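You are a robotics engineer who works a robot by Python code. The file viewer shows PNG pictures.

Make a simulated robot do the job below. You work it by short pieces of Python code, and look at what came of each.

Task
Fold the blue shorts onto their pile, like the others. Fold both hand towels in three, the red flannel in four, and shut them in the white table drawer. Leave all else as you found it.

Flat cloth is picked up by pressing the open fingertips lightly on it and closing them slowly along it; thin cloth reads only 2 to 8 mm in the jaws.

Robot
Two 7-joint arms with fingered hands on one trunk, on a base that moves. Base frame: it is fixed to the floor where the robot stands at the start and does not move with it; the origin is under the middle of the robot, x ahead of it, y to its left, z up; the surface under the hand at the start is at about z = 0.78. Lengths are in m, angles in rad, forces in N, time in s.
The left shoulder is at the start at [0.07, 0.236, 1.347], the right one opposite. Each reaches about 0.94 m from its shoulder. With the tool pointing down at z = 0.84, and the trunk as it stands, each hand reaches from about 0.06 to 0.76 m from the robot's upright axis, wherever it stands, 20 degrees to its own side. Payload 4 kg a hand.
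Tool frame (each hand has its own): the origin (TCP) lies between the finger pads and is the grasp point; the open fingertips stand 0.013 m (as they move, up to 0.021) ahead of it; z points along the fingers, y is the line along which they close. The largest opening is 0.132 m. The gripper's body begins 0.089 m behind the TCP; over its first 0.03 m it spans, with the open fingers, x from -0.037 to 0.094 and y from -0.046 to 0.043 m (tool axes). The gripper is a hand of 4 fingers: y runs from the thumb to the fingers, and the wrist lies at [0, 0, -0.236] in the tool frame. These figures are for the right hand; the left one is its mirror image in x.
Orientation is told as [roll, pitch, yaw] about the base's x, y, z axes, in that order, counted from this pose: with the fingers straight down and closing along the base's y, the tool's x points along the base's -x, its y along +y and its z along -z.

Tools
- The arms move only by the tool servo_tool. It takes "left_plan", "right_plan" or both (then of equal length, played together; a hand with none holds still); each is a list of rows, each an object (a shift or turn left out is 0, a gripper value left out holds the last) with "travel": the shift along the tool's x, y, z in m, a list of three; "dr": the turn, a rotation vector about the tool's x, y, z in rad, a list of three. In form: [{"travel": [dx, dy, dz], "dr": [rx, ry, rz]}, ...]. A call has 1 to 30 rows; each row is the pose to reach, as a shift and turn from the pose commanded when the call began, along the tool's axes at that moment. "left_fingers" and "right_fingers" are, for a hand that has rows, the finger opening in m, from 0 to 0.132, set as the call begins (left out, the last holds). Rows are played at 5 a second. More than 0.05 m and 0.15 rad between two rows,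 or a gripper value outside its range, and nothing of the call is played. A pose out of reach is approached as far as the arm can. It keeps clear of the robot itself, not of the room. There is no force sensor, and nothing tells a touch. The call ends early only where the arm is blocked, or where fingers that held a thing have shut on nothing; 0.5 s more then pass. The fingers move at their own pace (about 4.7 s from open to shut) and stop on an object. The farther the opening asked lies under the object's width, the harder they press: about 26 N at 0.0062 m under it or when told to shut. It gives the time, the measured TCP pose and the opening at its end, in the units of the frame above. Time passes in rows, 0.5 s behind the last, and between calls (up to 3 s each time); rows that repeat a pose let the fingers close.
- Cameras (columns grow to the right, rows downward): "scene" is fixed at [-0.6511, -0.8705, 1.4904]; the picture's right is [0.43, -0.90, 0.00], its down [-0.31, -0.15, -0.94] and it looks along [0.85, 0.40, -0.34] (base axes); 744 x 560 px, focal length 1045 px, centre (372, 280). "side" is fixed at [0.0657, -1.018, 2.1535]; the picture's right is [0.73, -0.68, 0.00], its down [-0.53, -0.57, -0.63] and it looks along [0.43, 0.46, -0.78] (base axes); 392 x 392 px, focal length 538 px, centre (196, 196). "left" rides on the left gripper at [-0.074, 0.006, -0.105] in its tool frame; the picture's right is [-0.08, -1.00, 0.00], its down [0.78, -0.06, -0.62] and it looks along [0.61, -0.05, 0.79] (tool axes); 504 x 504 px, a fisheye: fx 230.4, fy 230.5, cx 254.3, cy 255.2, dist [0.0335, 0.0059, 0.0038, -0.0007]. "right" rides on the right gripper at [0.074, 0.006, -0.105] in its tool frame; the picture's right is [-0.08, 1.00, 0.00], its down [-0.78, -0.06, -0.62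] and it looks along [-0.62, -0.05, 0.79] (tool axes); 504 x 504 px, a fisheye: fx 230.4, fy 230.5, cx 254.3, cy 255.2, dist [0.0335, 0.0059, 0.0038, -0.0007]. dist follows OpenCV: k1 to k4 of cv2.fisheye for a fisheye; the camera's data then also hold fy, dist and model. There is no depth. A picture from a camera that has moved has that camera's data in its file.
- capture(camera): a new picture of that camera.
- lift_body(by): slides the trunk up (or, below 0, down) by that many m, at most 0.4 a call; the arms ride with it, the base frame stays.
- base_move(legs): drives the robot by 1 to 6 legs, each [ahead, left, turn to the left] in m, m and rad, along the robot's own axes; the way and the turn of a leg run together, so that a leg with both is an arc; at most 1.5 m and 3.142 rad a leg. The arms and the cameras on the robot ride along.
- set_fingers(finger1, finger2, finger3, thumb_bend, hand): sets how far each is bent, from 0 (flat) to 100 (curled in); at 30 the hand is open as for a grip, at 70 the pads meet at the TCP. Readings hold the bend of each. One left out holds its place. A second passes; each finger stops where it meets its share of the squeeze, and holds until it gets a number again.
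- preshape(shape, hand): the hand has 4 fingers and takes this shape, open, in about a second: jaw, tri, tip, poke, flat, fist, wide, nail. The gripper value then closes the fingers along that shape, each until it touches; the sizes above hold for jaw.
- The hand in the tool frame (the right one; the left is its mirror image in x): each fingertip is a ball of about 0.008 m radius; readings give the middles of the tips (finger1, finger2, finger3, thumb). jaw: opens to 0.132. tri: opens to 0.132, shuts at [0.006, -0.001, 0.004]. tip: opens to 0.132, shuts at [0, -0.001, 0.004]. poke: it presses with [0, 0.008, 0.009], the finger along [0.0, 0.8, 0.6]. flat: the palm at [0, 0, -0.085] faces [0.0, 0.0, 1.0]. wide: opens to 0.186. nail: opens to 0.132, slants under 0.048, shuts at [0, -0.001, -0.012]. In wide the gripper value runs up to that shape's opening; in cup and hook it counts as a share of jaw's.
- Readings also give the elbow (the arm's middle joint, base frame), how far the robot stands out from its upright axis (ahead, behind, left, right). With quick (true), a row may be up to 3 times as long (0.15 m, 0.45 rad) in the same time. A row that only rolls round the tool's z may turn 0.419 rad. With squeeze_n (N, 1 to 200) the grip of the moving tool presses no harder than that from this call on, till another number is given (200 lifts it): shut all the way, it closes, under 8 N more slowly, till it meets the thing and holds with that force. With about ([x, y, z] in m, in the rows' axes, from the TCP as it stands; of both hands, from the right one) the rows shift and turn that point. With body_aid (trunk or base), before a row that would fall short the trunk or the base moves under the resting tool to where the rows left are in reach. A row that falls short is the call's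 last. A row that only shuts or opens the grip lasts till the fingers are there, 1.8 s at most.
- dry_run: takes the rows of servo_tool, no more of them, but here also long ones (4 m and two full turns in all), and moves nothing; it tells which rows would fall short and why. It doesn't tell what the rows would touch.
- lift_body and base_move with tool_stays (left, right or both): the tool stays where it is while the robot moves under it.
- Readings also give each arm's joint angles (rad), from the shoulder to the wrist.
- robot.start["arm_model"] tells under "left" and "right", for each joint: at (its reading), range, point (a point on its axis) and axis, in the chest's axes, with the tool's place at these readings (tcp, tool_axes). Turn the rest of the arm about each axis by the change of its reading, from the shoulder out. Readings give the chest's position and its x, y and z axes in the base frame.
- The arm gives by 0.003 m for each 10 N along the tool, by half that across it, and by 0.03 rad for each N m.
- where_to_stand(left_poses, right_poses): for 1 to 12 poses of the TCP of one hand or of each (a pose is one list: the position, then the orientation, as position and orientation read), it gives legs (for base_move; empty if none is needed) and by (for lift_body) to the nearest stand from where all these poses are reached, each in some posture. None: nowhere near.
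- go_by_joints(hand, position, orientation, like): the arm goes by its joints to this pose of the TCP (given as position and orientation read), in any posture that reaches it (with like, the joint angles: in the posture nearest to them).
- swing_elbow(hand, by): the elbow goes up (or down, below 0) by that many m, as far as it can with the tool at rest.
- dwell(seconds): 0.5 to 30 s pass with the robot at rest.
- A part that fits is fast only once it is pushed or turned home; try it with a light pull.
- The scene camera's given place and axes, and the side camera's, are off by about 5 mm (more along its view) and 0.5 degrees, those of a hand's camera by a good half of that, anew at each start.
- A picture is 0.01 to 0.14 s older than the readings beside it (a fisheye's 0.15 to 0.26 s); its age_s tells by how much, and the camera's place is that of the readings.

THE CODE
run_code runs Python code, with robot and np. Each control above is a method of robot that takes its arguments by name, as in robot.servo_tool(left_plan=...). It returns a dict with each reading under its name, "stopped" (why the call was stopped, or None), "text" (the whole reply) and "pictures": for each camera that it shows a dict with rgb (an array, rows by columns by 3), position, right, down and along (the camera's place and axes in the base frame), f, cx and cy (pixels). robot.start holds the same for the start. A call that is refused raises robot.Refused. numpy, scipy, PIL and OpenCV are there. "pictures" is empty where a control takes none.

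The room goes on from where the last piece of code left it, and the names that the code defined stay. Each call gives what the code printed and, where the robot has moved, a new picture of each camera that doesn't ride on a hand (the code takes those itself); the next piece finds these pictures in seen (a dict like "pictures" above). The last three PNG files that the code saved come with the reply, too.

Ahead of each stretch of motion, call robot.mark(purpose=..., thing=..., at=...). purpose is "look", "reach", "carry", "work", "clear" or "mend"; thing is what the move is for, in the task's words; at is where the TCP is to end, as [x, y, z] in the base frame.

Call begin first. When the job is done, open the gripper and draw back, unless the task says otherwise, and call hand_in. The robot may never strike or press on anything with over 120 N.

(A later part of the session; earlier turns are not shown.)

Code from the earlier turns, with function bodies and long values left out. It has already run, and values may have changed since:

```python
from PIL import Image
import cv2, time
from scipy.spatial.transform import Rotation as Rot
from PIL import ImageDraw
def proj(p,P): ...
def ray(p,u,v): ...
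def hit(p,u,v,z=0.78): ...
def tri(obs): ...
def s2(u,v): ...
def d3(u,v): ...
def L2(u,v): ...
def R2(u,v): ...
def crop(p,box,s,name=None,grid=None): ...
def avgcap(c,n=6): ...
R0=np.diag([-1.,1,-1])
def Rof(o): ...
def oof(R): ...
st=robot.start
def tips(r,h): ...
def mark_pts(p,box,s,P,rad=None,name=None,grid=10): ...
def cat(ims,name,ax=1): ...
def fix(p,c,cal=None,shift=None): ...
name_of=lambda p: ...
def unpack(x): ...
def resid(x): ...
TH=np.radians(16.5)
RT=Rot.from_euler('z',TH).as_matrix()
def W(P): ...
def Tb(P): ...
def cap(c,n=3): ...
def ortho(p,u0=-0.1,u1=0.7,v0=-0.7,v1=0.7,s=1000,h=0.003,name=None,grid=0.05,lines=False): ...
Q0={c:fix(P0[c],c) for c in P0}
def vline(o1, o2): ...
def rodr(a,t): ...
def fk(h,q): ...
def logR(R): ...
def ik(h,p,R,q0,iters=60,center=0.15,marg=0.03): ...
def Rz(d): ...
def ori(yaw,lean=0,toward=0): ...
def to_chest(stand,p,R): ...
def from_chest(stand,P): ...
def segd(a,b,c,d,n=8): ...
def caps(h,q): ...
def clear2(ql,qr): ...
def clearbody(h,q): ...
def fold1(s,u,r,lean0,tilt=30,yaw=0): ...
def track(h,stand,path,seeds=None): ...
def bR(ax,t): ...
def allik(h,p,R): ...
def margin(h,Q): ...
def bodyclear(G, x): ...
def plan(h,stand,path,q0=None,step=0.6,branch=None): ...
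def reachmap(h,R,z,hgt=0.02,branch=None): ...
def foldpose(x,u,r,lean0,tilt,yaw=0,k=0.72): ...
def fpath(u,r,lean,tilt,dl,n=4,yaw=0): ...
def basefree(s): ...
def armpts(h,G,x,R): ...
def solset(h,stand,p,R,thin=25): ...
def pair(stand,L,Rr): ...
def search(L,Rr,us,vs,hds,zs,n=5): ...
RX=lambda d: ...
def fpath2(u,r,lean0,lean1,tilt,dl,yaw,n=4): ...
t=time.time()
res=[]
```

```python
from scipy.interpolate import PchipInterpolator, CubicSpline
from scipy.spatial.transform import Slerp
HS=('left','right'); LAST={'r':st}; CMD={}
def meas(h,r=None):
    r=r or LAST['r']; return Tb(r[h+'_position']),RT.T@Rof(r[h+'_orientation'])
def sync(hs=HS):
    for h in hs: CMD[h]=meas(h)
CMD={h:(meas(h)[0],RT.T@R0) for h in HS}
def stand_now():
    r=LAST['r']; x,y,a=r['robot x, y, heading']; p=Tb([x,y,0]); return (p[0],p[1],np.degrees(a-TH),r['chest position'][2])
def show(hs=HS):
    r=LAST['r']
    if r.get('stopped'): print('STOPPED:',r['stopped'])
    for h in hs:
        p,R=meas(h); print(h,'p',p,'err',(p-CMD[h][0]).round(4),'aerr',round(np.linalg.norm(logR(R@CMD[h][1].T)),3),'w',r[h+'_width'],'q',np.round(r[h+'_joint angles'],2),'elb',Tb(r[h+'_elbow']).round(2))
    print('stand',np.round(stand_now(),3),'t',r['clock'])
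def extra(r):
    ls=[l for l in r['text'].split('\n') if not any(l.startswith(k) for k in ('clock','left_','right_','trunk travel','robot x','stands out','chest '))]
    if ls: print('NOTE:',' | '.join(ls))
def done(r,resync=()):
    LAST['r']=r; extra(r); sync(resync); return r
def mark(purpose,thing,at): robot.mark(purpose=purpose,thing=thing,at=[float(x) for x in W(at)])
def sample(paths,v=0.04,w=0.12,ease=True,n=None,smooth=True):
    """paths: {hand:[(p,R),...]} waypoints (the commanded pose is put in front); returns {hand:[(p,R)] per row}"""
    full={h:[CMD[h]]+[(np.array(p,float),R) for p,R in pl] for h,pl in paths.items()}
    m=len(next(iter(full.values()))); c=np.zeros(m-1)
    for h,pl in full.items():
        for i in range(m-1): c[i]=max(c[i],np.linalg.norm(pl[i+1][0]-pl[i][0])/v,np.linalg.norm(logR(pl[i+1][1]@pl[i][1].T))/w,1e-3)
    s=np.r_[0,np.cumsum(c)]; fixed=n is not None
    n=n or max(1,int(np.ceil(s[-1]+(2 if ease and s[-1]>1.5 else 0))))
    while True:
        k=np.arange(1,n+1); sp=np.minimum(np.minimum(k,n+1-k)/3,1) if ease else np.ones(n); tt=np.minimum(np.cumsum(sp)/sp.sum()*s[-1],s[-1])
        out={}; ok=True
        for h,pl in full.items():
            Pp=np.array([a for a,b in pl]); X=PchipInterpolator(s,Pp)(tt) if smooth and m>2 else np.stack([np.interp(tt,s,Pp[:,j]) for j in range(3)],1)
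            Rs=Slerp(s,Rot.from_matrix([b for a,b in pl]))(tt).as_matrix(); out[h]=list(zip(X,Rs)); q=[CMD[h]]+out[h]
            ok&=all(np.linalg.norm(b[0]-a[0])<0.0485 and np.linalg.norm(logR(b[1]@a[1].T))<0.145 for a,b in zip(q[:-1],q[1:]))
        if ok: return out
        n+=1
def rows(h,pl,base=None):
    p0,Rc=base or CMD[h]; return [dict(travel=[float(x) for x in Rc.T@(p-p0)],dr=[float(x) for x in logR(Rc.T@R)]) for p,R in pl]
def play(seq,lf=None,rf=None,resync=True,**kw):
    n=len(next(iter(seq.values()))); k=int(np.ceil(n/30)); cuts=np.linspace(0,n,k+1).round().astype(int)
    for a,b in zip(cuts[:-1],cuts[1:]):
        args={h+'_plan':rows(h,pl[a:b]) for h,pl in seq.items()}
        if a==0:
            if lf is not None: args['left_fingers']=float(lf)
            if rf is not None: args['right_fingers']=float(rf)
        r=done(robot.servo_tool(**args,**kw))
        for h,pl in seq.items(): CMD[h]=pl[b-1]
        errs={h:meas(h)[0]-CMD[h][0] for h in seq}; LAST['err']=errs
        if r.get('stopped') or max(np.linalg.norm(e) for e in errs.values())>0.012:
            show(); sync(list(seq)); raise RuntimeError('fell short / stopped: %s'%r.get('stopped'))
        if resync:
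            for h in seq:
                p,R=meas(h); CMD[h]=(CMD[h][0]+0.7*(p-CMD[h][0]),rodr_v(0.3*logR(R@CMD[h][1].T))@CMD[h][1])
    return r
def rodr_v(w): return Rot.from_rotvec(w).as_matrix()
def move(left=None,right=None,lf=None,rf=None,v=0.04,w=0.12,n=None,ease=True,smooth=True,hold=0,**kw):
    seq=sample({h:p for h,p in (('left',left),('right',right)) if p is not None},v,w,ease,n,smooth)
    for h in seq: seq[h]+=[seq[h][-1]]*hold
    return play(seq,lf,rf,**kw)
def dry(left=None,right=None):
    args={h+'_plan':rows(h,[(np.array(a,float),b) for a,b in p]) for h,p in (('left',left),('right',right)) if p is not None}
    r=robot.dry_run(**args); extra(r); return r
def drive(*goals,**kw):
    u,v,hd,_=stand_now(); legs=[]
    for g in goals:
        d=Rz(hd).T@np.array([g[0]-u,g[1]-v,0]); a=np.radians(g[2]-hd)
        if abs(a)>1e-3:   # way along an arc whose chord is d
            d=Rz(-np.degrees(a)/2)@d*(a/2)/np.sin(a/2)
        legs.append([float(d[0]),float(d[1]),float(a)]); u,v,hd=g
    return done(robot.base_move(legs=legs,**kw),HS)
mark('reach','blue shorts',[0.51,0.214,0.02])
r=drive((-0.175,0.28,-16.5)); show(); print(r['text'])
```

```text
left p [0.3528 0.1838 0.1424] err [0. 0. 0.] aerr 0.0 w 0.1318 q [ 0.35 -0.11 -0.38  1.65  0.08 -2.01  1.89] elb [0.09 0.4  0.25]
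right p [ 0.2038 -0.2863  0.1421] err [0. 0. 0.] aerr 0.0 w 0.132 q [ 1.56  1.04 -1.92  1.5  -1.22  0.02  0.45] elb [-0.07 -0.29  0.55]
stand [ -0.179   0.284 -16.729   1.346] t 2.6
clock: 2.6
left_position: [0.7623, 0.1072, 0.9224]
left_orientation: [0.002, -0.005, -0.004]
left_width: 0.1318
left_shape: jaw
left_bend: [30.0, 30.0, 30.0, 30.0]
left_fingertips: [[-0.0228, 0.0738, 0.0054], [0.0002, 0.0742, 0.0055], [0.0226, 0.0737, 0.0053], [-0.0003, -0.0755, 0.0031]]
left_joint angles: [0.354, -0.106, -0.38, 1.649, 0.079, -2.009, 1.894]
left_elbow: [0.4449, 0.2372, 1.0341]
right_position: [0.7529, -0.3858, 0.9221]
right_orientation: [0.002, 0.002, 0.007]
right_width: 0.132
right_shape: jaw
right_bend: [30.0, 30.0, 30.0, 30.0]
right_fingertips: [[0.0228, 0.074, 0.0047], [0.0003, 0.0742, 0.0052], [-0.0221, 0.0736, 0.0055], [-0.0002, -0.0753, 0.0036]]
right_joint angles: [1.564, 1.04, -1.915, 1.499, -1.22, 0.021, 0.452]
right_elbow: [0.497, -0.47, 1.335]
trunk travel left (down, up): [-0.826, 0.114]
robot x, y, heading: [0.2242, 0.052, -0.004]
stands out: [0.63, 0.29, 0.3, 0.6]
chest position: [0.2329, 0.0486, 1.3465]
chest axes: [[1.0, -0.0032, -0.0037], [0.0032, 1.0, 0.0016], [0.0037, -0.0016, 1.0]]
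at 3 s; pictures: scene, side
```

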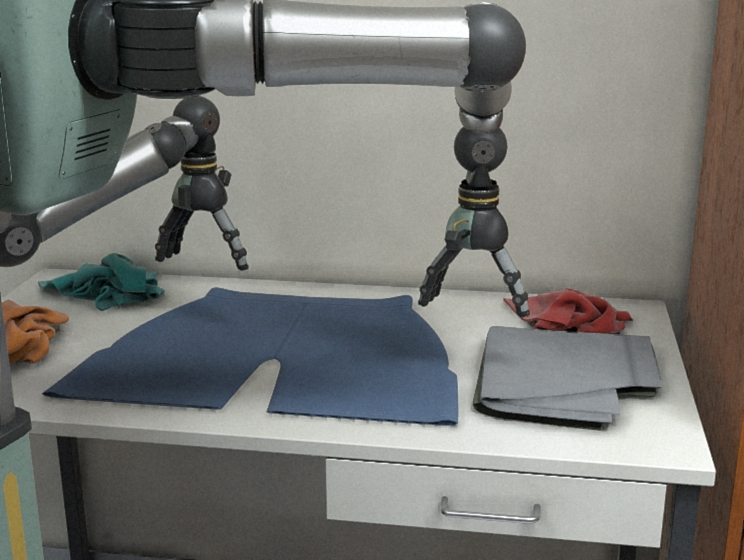

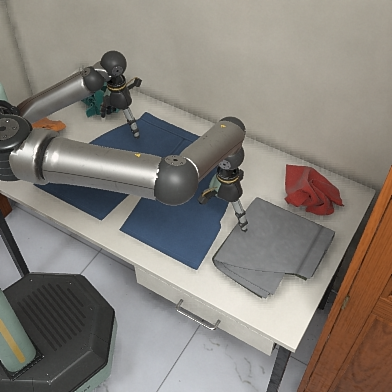

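```python
P1={c:cap(c) for c in ['left','right']}
cat([Image.fromarray(P1[c]['rgb']).resize((1008,1008),Image.LANCZOS) for c in P1],'a.png')
gL=np.array([0.51,0.214,0.02]); gR=np.array([0.108,0.329,0.02])
r=dry(left=[([0.42,0.2,0.16],ori(-90,25,0)),(gL+[0,0,0.07],ori(180,10,0)),(gL,ori(180,10,0))]); print({k:v for k,v in r.items() if k not in('text','pictures')})
r=dry(left=[([0.42,0.2,0.16],ori(90,25,0)),(gL+[0,0,0.07],ori(180,10,0)),(gL,ori(180,10,0))])
r=dry(left=[(gL+[0,0,0.07],ori(0,10,0)),(gL,ori(0,10,0))],right=[(gR+[0,0,0.07],ori(0)),(gR,ori(0))])
Q,G=allik('left',*to_chest(stand_now(),gL+[0,0,0.08],ori(180,10,0))); print(np.c_[Q,from_chest(stand_now(),G[:,0])][::4])
```

```text
NOTE: every row is in reach | left fingertips at the last pose, as now bent (base frame): [[0.904, 0.104, 0.792], [0.925, 0.111, 0.796], [0.947, 0.117, 0.8], [0.882, 0.255, 0.797]]
{'stopped': None, 'every row is in reach': '', 'left fingertips at the last pose, as now bent (base frame)': [[0.904, 0.104, 0.792], [0.925, 0.111, 0.796], [0.947, 0.117, 0.8], [0.882, 0.255, 0.797]]}
NOTE: every row is in reach | left fingertips at the last pose, as now bent (base frame): [[0.904, 0.104, 0.792], [0.925, 0.111, 0.796], [0.947, 0.117, 0.8], [0.882, 0.255, 0.797]]
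NOTE: left hand would fall short: row 2 (row 2: the arm would meet the other arm; short by 0.025 m and 0.0 rad; another posture of the arm reaches the last pose; with body_aid the robot looks for a place from which the rows are in reach) | right hand would fall short: row 1, 2 (row 1: the arm would meet the other arm; short by 0.016 m and 0.0 rad; the last pose is in reach with the trunk moved by 0.1 m; with body_aid the robot looks for a place from which the rows are in reach) | left fingertips at the last pose, as now bent (base frame): [[0.905, 0.259, 0.8], [0.883, 0.253, 0.796], [0.861, 0.246, 0.792], [0.926, 0.109, 0.797]] | right fingertips at the last pose, as now bent (base frame): [[0.442, 0.242, 0.795], [0.464, 0.248, 0.795], [0.486, 0.255, 0.795], [0.506, 0.106, 0.796]]
[[ 0.8401 -0.3841  0.1516  0.7742  1.3196 -1.1118 -2.45    0.1722  0.2953  0.3744]
 [ 0.7725 -0.2915 -0.1009  0.8334  1.2311 -1.3296 -2.25    0.1711  0.3194  0.3517]
 [ 0.7226 -0.2191 -0.2398  0.9112  1.0899 -1.456  -2.05    0.1693  0.3408  0.3345]
 [ 0.6825 -0.1652 -0.3042  0.9874  0.9124 -1.5253 -1.85    0.1667  0.3586  0.3216]
 [ 0.6496 -0.1257 -0.3227  1.0522  0.7098 -1.5626 -1.65    0.1637  0.373   0.312 ]
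 [ 0.625  -0.0976 -0.3132  1.1009  0.4899 -1.5827 -1.45    0.1614  0.3841  0.3053]
 [ 0.6097 -0.0781 -0.2866  1.1316  0.2587 -1.5925 -1.25    0.1604  0.3923  0.3013]
 [ 0.6054 -0.0647 -0.2515  1.1431  0.0217 -1.5958 -1.05    0.1614  0.398   0.3001]
 [ 0.6133 -0.0546 -0.215   1.1351 -0.2159 -1.5935 -0.85    0.1652  0.4017  0.3017]
 [ 0.6337 -0.0449 -0.1842  1.1079 -0.4485 -1.5851 -0.65    0.1719  0.4042  0.3062]
 [ 0.6664 -0.0325 -0.1671  1.0623 -0.6709 -1.5673 -0.45    0.1815  0.4063  0.3138]
 [ 0.7113 -0.0142 -0.1741  1.0002 -0.8772 -1.5339 -0.25    0.1941  0.409   0.3246]
 [ 0.7688  0.0134 -0.2213  0.9255 -1.0599 -1.472  -0.05    0.2093  0.4128  0.339 ]
 [ 0.8413  0.0535 -0.3349  0.847  -1.2087 -1.3583  0.15    0.2268  0.4185  0.358 ]
 [ 0.9352  0.1065 -0.5515  0.7823 -1.3083 -1.1593  0.35    0.246   0.4254  0.3829]
 [ 1.0573  0.1618 -0.891   0.7581 -1.3413 -0.8588  0.55    0.2649  0.4314  0.4142]
 [ 1.2034  0.1963 -1.3056  0.788  -1.3003 -0.5068  0.75    0.2807  0.433   0.4503]
 [ 1.3529  0.194  -1.7083  0.8553 -1.1945 -0.1879  0.95    0.2909  0.4282  0.4877]
 [ 1.4864  0.1573 -2.0535  0.9342 -1.0412  0.0577  1.15    0.2951  0.4171  0.5229]
 [ 1.5957  0.0954 -2.3415  1.0078 -0.8555  0.2325  1.35    0.2937  0.4006  0.5534]
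 [ 0.8423 -0.387   0.161   0.7731  1.3211 -1.1038 -2.4557  0.1721  0.2946  0.3752]
 [ 0.7804 -0.3036 -0.0726  0.8234  1.2471 -1.3046 -2.2783  0.1712  0.316   0.3544]
 [ 0.6955 -0.1824 -0.2877  0.9615  0.9783 -1.5053 -1.9206  0.1676  0.3528  0.3257]
 [ 0.7811  0.0201 -0.237   0.9106 -1.0912 -1.4551 -0.0119  0.2124  0.4138  0.3422]
 [ 0.8928  0.0834 -0.4468  0.8061 -1.2738 -1.2544  0.2667  0.2379  0.4226  0.3717]
 [ 0.9788  0.129  -0.6695  0.7669 -1.3295 -1.0537  0.4274  0.2535  0.4281  0.3942]
 [ 1.0596  0.1626 -0.8977  0.7582 -1.3412 -0.853   0.5533  0.2652  0.4315  0.4148]
 [ 1.1414  0.1861 -1.1315  0.7696 -1.3259 -0.6523  0.6675  0.2747  0.433   0.435 ]
 [ 1.2278  0.1985 -1.3731  0.797  -1.2872 -0.4516  0.7822  0.2827  0.4327  0.4563]
 [ 1.3216  0.1977 -1.6258  0.8391 -1.2219 -0.2509  0.907   0.2892  0.4298  0.4798]
 [ 1.4254  0.1786 -1.8963  0.8964 -1.1193 -0.0502  1.0544  0.2939  0.4232  0.5066]
 [ 1.5427  0.1298 -2.1996  0.9712 -0.9544  0.1505  1.2471  0.2951  0.4097  0.5384]]
at 3 s; pictures: scene, side
```

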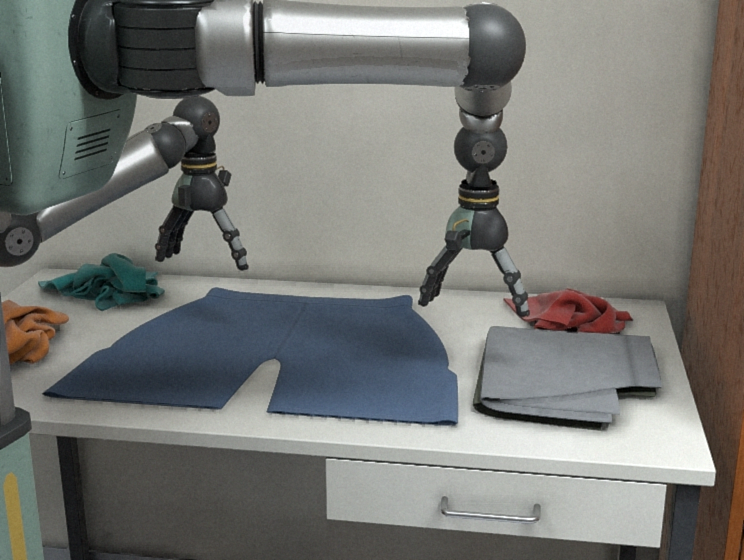

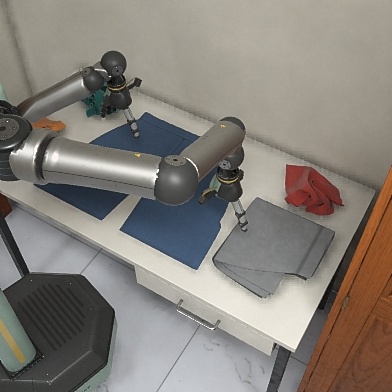

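```python
def jpath(h,q1,n=9):
    q0=np.array(LAST['r'][h+'_joint angles']); s=stand_now()
    for f in np.linspace(0,1,n):
        x,R,P,A=fk(h,q0+f*(np.array(q1)-q0)); print(round(f,2),from_chest(s,x).round(3),'z',(Rz(s[2])@R[:,2]).round(2),'y',(Rz(s[2])@R[:,1]).round(2),'elb',from_chest(s,P[3]).round(2))
jpath('left',[1.3529,0.194,-1.7083,0.8553,-1.1945,-0.1879,0.95])
cat([Image.fromarray(P1[c]['rgb']).resize((900,900),Image.LANCZOS) for c in P1],'a.png')
```

```text
0.0 [0.349 0.189 0.146] z [ 0.01 -0.01 -1.  ] y [ 0.29  0.96 -0.  ] elb [0.08 0.4  0.25]
0.12 [0.404 0.129 0.165] z [ 0.3  -0.02 -0.96] y [0.62 0.76 0.17] elb [0.12 0.4  0.27]
0.25 [0.436 0.066 0.182] z [ 0.49 -0.11 -0.86] y [0.81 0.44 0.4 ] elb [0.16 0.4  0.3 ]
0.38 [0.449 0.015 0.183] z [ 0.57 -0.23 -0.79] y [0.81 0.04 0.58] elb [0.19 0.4  0.32]
0.5 [ 0.451 -0.012  0.166] z [ 0.56 -0.33 -0.76] y [ 0.67 -0.36  0.65] elb [0.22 0.4  0.35]
0.62 [ 0.455 -0.004  0.136] z [ 0.49 -0.36 -0.8 ] y [ 0.46 -0.67  0.58] elb [0.24 0.4  0.38]
0.75 [0.468 0.041 0.105] z [ 0.39 -0.3  -0.87] y [ 0.25 -0.88  0.41] elb [0.26 0.41 0.42]
0.88 [0.489 0.118 0.09 ] z [ 0.29 -0.17 -0.94] y [ 0.09 -0.98  0.2 ] elb [0.28 0.42 0.45]
1.0 [0.512 0.214 0.101] z [ 0.18 -0.   -0.98] y [-0. -1.  0.] elb [0.29 0.43 0.49]
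at 3 s; pictures: a.png
```

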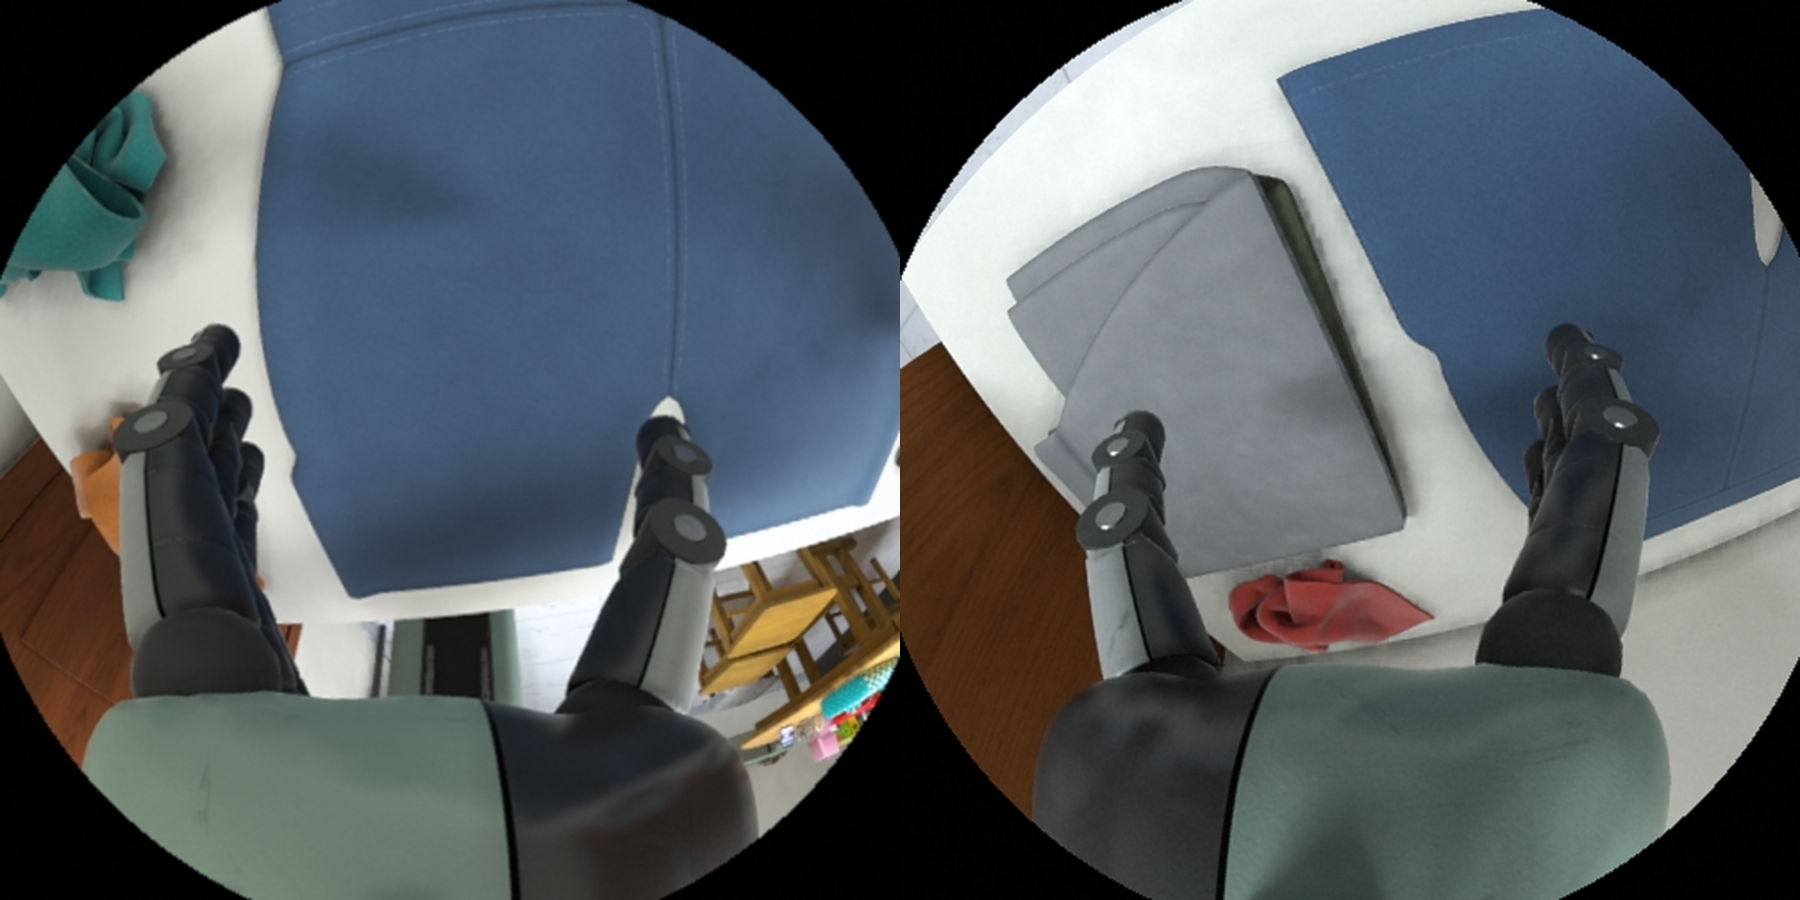

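```python
for y in (-90,90):
    dry(left=[([0.45,0.2,0.14],ori(y,20,0)),(gL+[0,0,0.07],ori(180,10,0)),(gL+[0,0,0.05],ori(180,10,0)),(gL,ori(180,10,0))],
    right=[([0.18,-0.05,0.13],ori(0)),([0.13,0.2,0.09],ori(0)),(gR+[0,0,0.05],ori(0)),(gR,ori(0))])
```

```text
NOTE: every row is in reach | left fingertips at the last pose, as now bent (base frame): [[0.904, 0.104, 0.792], [0.925, 0.111, 0.796], [0.947, 0.117, 0.8], [0.882, 0.255, 0.797]] | right fingertips at the last pose, as now bent (base frame): [[0.442, 0.242, 0.795], [0.464, 0.248, 0.795], [0.486, 0.255, 0.795], [0.506, 0.106, 0.796]]
NOTE: every row is in reach | left fingertips at the last pose, as now bent (base frame): [[0.904, 0.104, 0.792], [0.925, 0.111, 0.796], [0.947, 0.117, 0.8], [0.882, 0.255, 0.797]] | right fingertips at the last pose, as now bent (base frame): [[0.442, 0.242, 0.795], [0.464, 0.248, 0.795], [0.486, 0.255, 0.795], [0.506, 0.106, 0.796]]
at 3 s; pictures: scene, side
```

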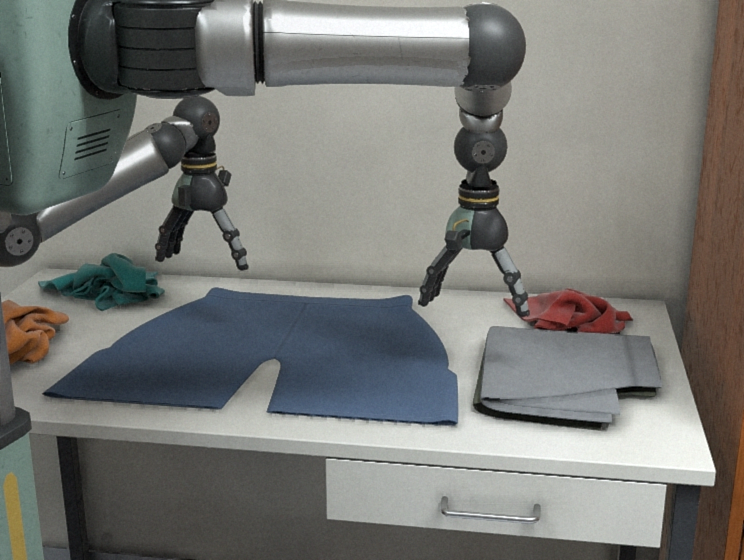

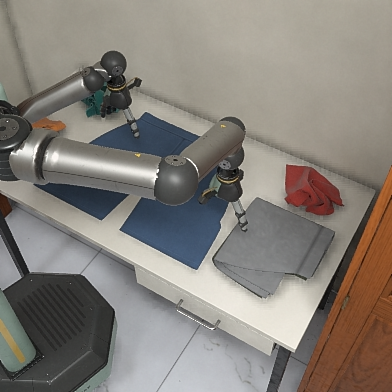

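```python
mark('reach','blue shorts',gL)
r=move(left=[([0.45,0.2,0.14],ori(-90,20,0)),(gL+[0,0,0.075],ori(-165,12,0)),(gL+[0,0,0.04],ori(180,10,0))],
    right=[([0.18,-0.05,0.13],ori(0)),([0.125,0.24,0.09],ori(0)),(gR+[0,0,0.04],ori(0))],lf=0.045,rf=0.045,w=0.135,v=0.045)
show(); print(r['left_fingertips'],r['right_fingertips'],r['left_bend'])
def hands(name='h.png',n=2,s=900,hs=HS):
    P={c:cap(c,n) for c in hs}
    cat([Image.fromarray(P[c]['rgb']).resize((s,s),Image.LANCZOS) for c in P],name); return P
P2=hands()
```

```text
NOTE: left joints allow a turn about the tool's z of: [4.363, 0.0] | right joints allow a turn about the tool's z of: [1.396, -4.712]
left p [0.5085 0.2146 0.0615] err [-0.0005  0.0002  0.0005] aerr 0.005 w 0.0451 q [ 0.74  0.06 -0.34  0.91 -1.   -1.35 -0.05] elb [0.21 0.42 0.33]
right p [0.1068 0.3294 0.0602] err [-0.0004  0.0001  0.0001] aerr 0.003 w 0.0451 q [ 1.31 -0.3  -2.01  1.69 -1.24 -0.3   1.7 ] elb [0.16 0.07 0.47]
stand [ -0.179   0.284 -16.729   1.347] t 8.5
[[-0.0228, 0.0314, 0.0051], [0.0001, 0.0313, 0.005], [0.0228, 0.0309, 0.0048], [-0.0009, -0.032, 0.0045]] [[0.0223, 0.0305, 0.005], [0.0, 0.0304, 0.0055], [-0.0232, 0.03, 0.0051], [0.0001, -0.0325, 0.0026]] [56.0, 56.0, 56.0, 56.0]
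at 8 s; pictures: scene, side, h.png
```

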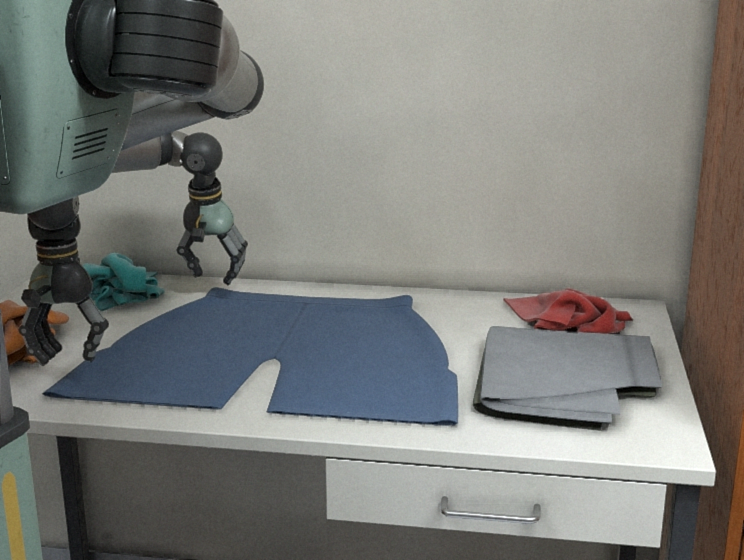

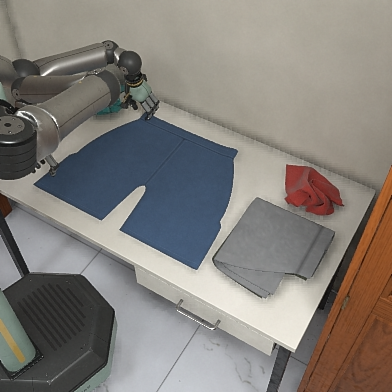

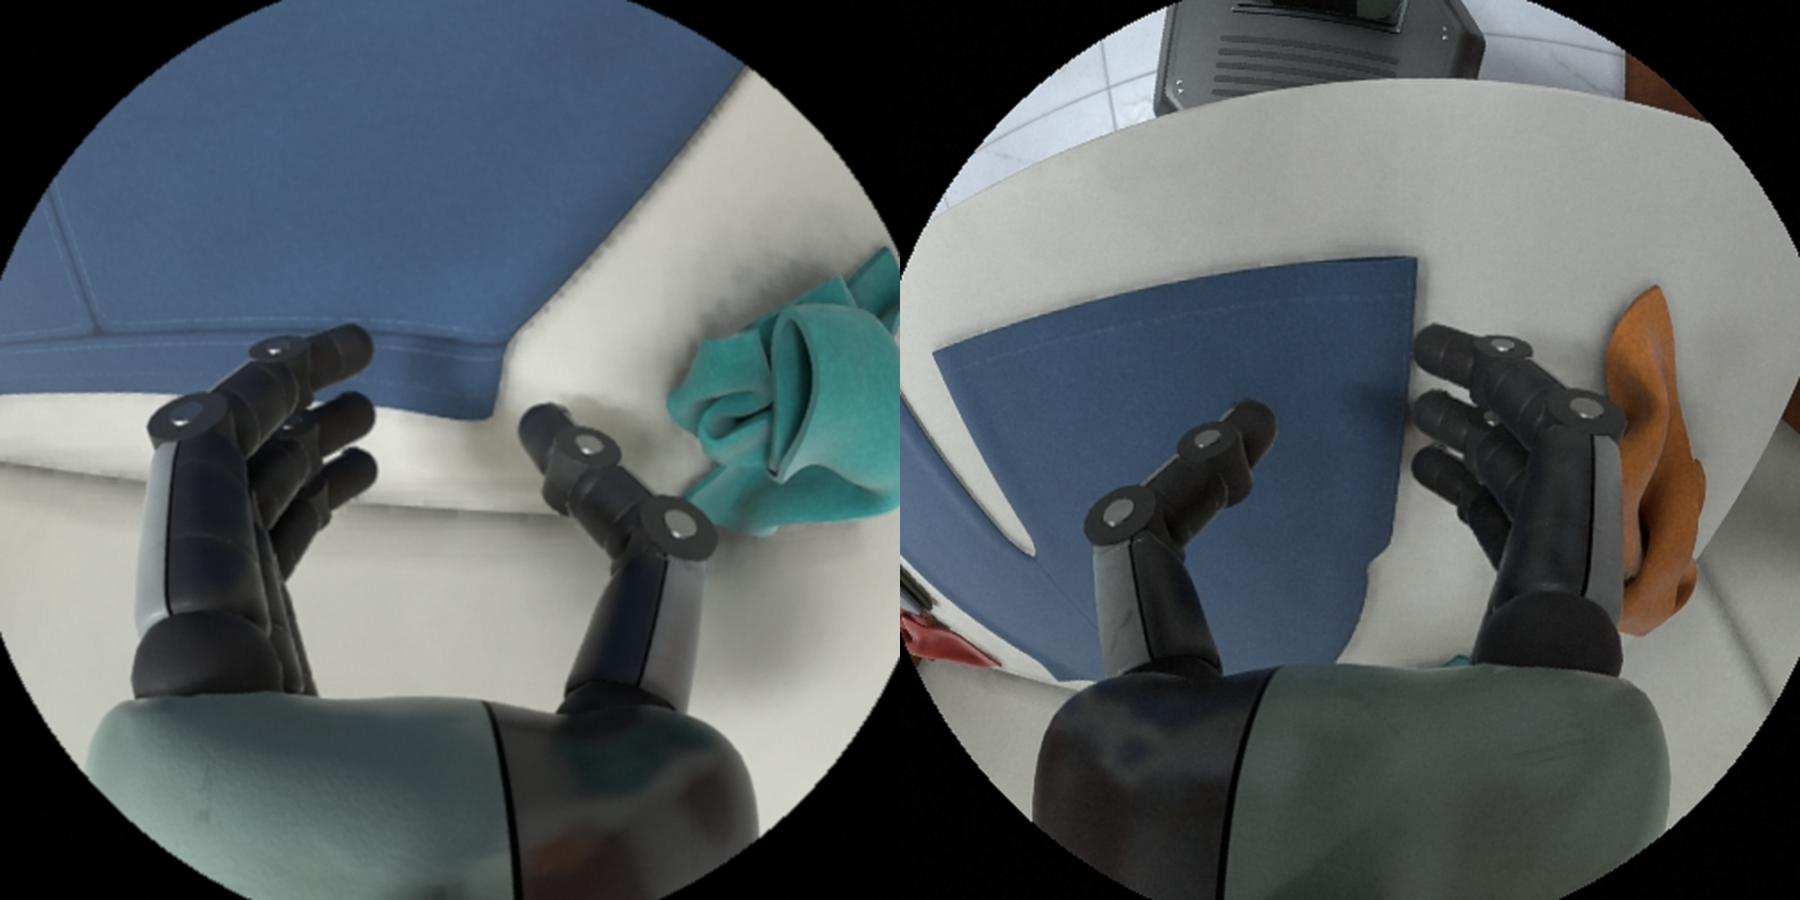

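```python
def tipsT(h,pose=None):
    p,R=pose or meas(h); return p+np.array(LAST['r'][h+'_fingertips'])@R.T
def oview(p,c,half=0.09,s=3500,h=0.003,pts=(),grid=0.02,name=None):
    u0,u1,v0,v1=c[0]-half,c[0]+half,c[1]-half,c[1]+half
    im=ortho(p,u0,u1,v0,v1,s,h,None,grid); d=ImageDraw.Draw(im)
    for X in pts:
        x=(v1-X[1])*s;y=(u1-X[0])*s;r=0.008*s; d.ellipse([x-r,y-r,x+r,y+r],outline=(255,0,0))
    if name: im.save(name)
    return im
cat([oview(P2['left'],gL,pts=tipsT('left',(gL,ori(180,10,0))),h=0.006),oview(P2['right'],gR,pts=tipsT('right',(gR,ori(0))))],'a.png')
for c,a in (('left',(492,416)),('left',(502,345))):
    print(Tb(tri([(P2['left'],a[0]*0.56,a[1]*0.56),(Q0['side'],145.5,111.5) if a[1]>400 else (Q0['side'],139,119)])[0]))
print(Tb(tri([(P2['right'],(1417-900)*.56,258*.56),(Q0['side'],32.5,184),(Q0['left'],143.5,233.5)])[0]))
```

```text
[0.555  0.2404 0.0025]
[0.5131 0.2397 0.0002]
[0.0685 0.3616 0.0024]
at 8 s; pictures: a.png
```

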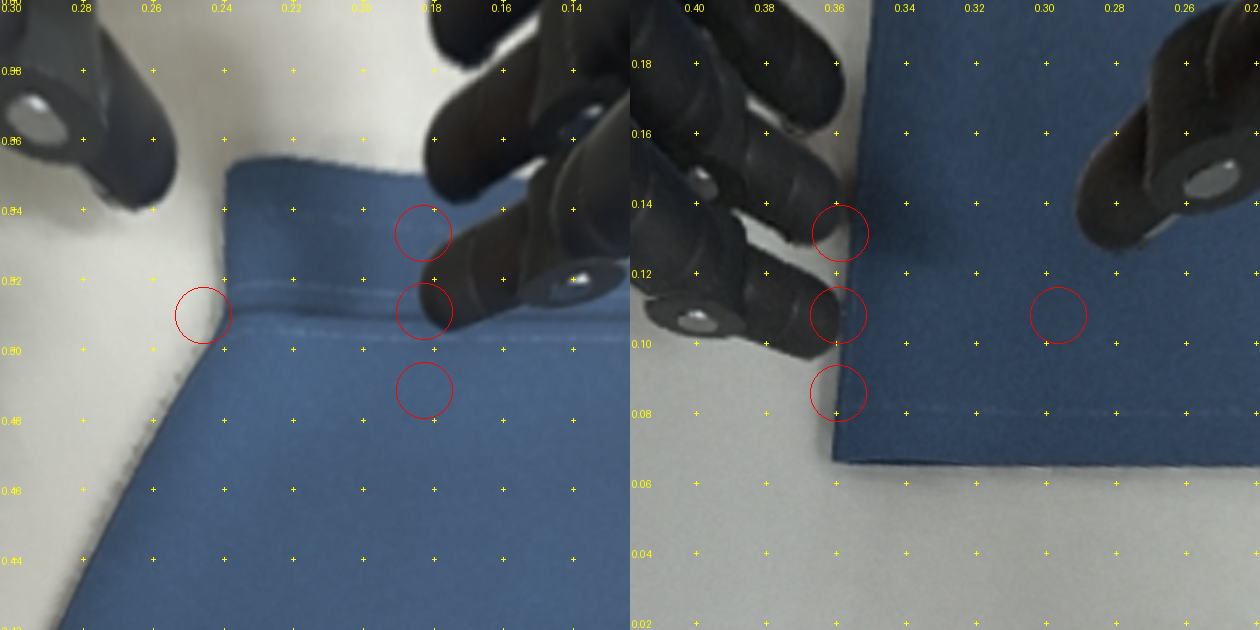

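```python
gL=np.array([0.514,0.212,0.0145]); gR=np.array([0.106,0.326,0.0135])
mark('reach','blue shorts',gL)
r=move(left=[(gL+[0,0,0.012],ori(180,6,0)),(gL,ori(180,6,0))],right=[(gR+[0,0,0.012],ori(0)),(gR,ori(0))],v=0.012,resync=False)
show(); print(r['left_fingertips'],r['right_fingertips'],r['left_bend'],r['right_bend']); print(tipsT('left'),tipsT('right'))
P3=hands()
```

```text
NOTE: left joints allow a turn about the tool's z of: [3.142, -0.698] | right joints allow a turn about the tool's z of: [1.571, -4.712]
left p [0.5146 0.2106 0.019 ] err [ 0.0006 -0.0014  0.0045] aerr 0.01 w 0.0451 q [ 0.85  0.03 -0.41  0.6  -0.82 -1.19 -0.21] elb [0.23 0.4  0.36]
right p [0.1053 0.3266 0.0154] err [-0.0007  0.0006  0.0019] aerr 0.002 w 0.0454 q [ 1.2  -0.28 -2.06  1.59 -1.19 -0.37  1.6 ] elb [0.14 0.07 0.43]
stand [ -0.179   0.284 -16.729   1.346] t 10.1
[[-0.0225, 0.0299, 0.0042], [0.0008, 0.0304, 0.0052], [0.0228, 0.0309, 0.0048], [-0.0009, -0.032, 0.0045]] [[0.0223, 0.0305, 0.005], [0.0, 0.0304, 0.0055], [-0.0232, 0.03, 0.0051], [0.0001, -0.0325, 0.0026]] [57.0, 57.0, 56.0, 56.0] [57.0, 57.0, 57.0, 56.0]
[[0.4927 0.1806 0.0128]
 [0.516  0.1802 0.0142]
 [0.5378 0.1797 0.0168]
 [0.5141 0.2426 0.0141]] [[0.0831 0.3572 0.0104]
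 [0.1054 0.357  0.0099]
 [0.1286 0.3566 0.0103]
 [0.1051 0.2941 0.0128]]
at 10 s; pictures: scene, side, h.png
```

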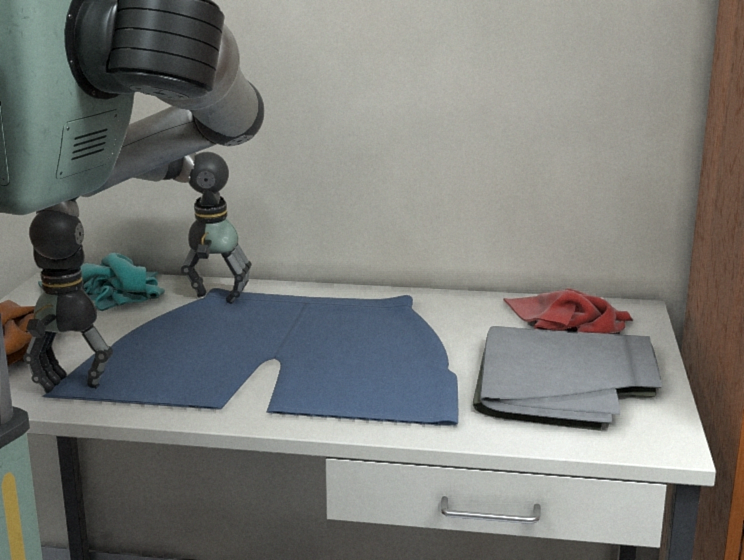

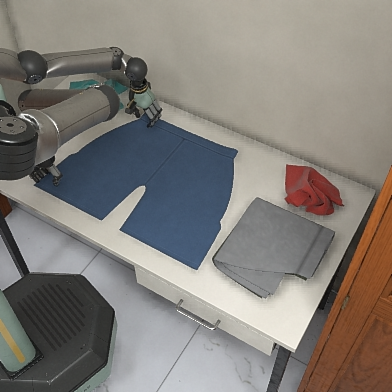

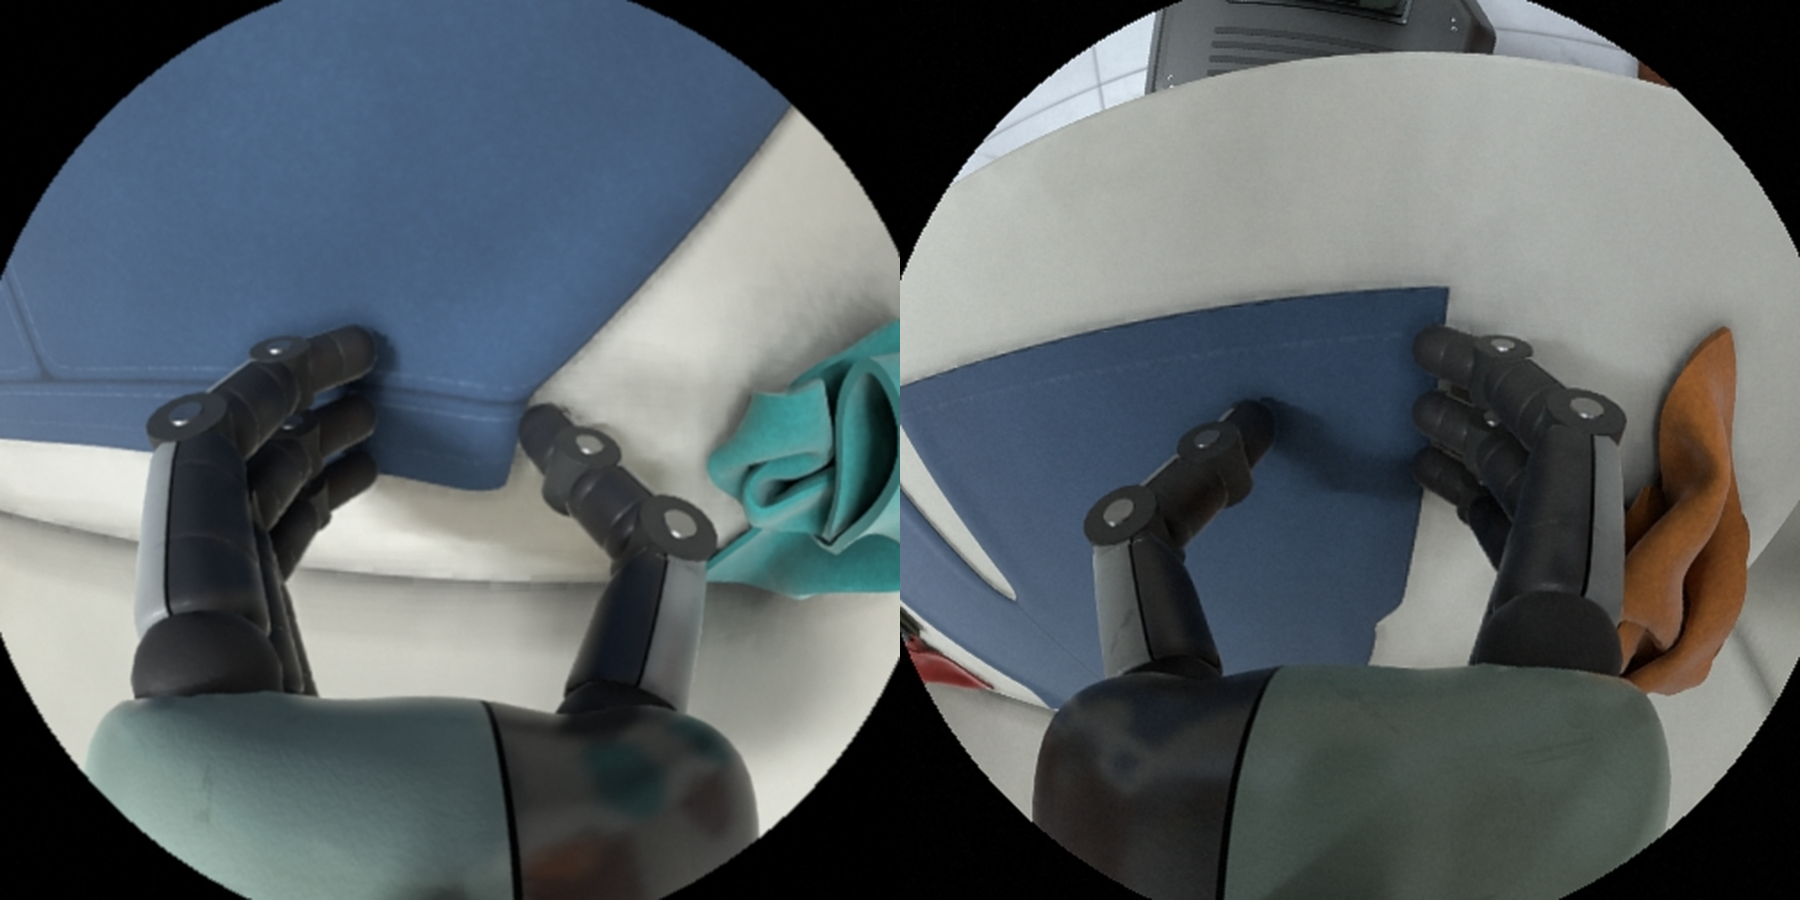

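```python
mark('reach','blue shorts',gL)
r=move(left=[(CMD['left'][0]+[0,0,0.001],CMD['left'][1])],right=[CMD['right']],n=2,hold=7,lf=0,rf=0,resync=False)
show(); print(r['left_fingertips'],r['right_fingertips'],r['left_bend'],r['right_bend'])
P3=hands()
```

```text
NOTE: left joints allow a turn about the tool's z of: [3.142, -0.698] | right joints allow a turn about the tool's z of: [1.571, -4.712]
left p [0.5153 0.212  0.0195] err [ 0.0013 -0.      0.004 ] aerr 0.004 w 0.0 q [ 0.85  0.03 -0.42  0.6  -0.81 -1.19 -0.21] elb [0.23 0.41 0.36]
right p [0.1053 0.3258 0.0154] err [-0.0007 -0.0002  0.0019] aerr 0.003 w 0.0053 q [ 1.2  -0.28 -2.06  1.59 -1.2  -0.37  1.6 ] elb [0.14 0.07 0.43]
stand [ -0.179   0.284 -16.729   1.346] t 14.7
[[-0.0229, 0.0041, 0.0008], [0.0002, 0.0125, 0.0067], [0.0234, -0.0121, -0.0018], [0.0005, 0.0026, -0.0016]] [[0.0221, -0.0049, 0.0007], [-0.0005, 0.0028, 0.0038], [-0.0236, -0.0079, 0.001], [-0.0001, -0.017, 0.0016]] [73.0, 67.0, 79.0, 73.0] [76.0, 72.0, 77.0, 64.0]
at 15 s; pictures: scene, side, h.png
```

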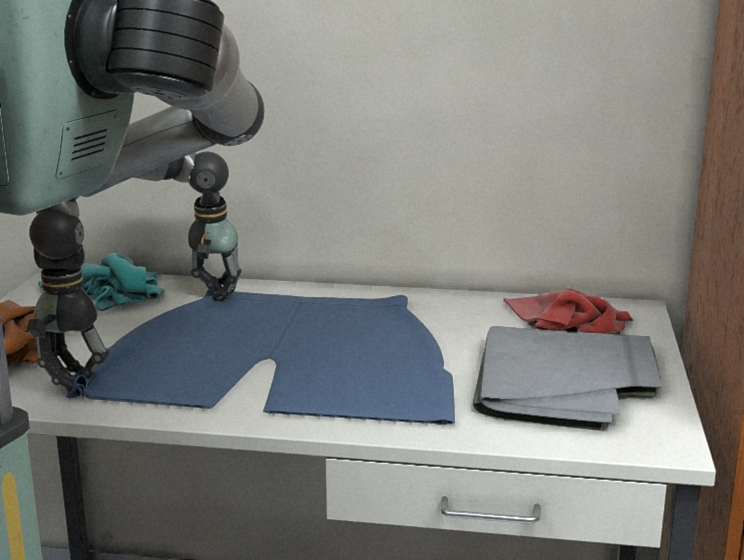

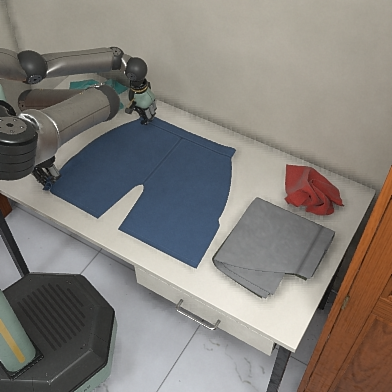

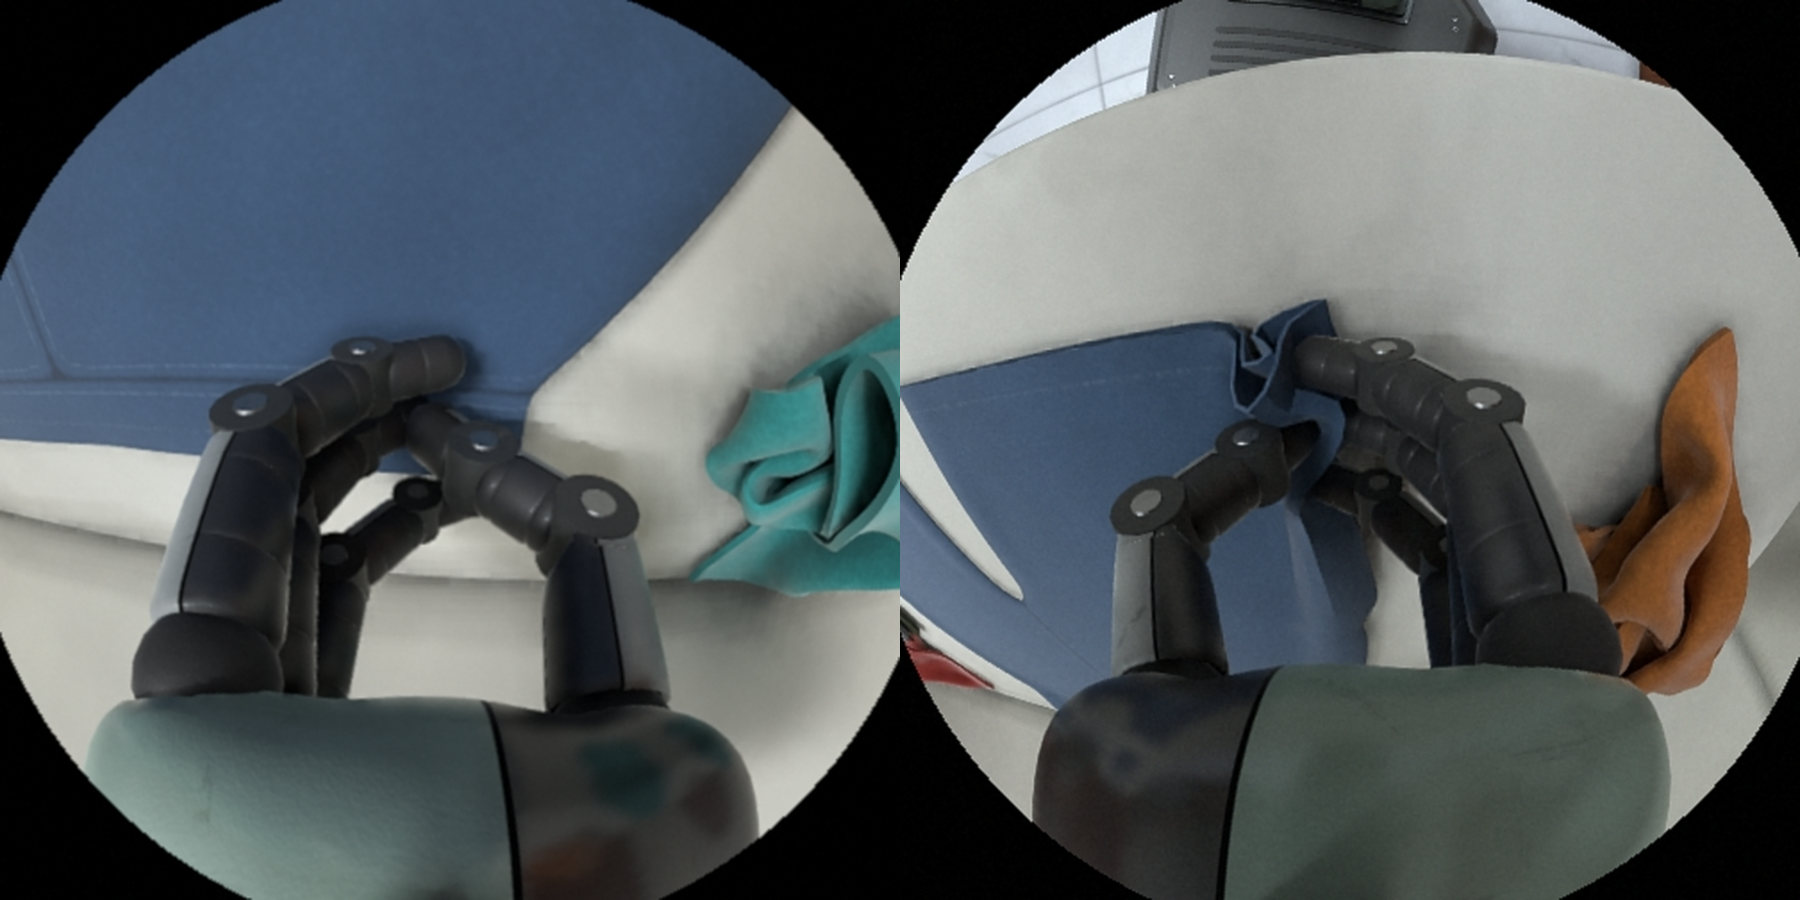

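```python
def fixed(n=3): return {c:cap(c,n) for c in ('scene','side')}
F=fixed()
cat([ortho(F['side'],0,0.64,-0.35,0.45,1100),ortho(F['scene'],0,0.64,-0.35,0.45,1100)],'a.png')
oview(P3['left'],gL,h=0.004,name='b.png')
for lean in (0,2,4):
  for u in (0.49,0.5,0.51):
    print(lean,u,plan('left',stand_now(),[(np.array([u,0.215,0.013]),RX(4)@ori(180,lean,0))]))
print((RX(4)@ori(180))@np.array([0,-0.032,0.004]),(RX(4)@ori(180))@np.array([0,0.031,0.005]))
```

```text
0 0.49 (0.3452451636752127, array([[ 0.829 , -0.0537, -0.2794,  0.5452, -0.5635, -1.3663, -0.5   ]]))
0 0.5 (0.3168325549796099, array([[ 0.8253, -0.0846, -0.2387,  0.5352, -0.3129, -1.383 , -0.75  ]]))
0 0.51 (0.25309690756330216, array([[ 0.861 , -0.1319, -0.1934,  0.4531, -0.0046, -1.3544, -1.05  ]]))
2 0.49 (0.36888670341880775, array([[ 0.8108, -0.0325, -0.3252,  0.5941, -0.6427, -1.3458, -0.4   ]]))
2 0.5 (0.3497520768217675, array([[ 0.8239, -0.0517, -0.3002,  0.5579, -0.4979, -1.346 , -0.55  ]]))
2 0.51 (0.31590756668810044, array([[ 0.8383, -0.08  , -0.2663,  0.5159, -0.2999, -1.3429, -0.75  ]]))
4 0.49 (0.39616718483373675, array([[ 0.8185, -0.0053, -0.4032,  0.609 , -0.7588, -1.2921, -0.25  ]]))
4 0.5 (0.37758271052496967, array([[ 0.8234, -0.0238, -0.3673,  0.5818, -0.6251, -1.3046, -0.3964]]))
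4 0.51 (0.35078255749766957, array([[ 0.821 , -0.0506, -0.3204,  0.5643, -0.4318, -1.3224, -0.6   ]]))
[ 0.      0.0322 -0.0018] [-0.     -0.0306 -0.0072]
at 15 s; pictures: a.png, b.png
```

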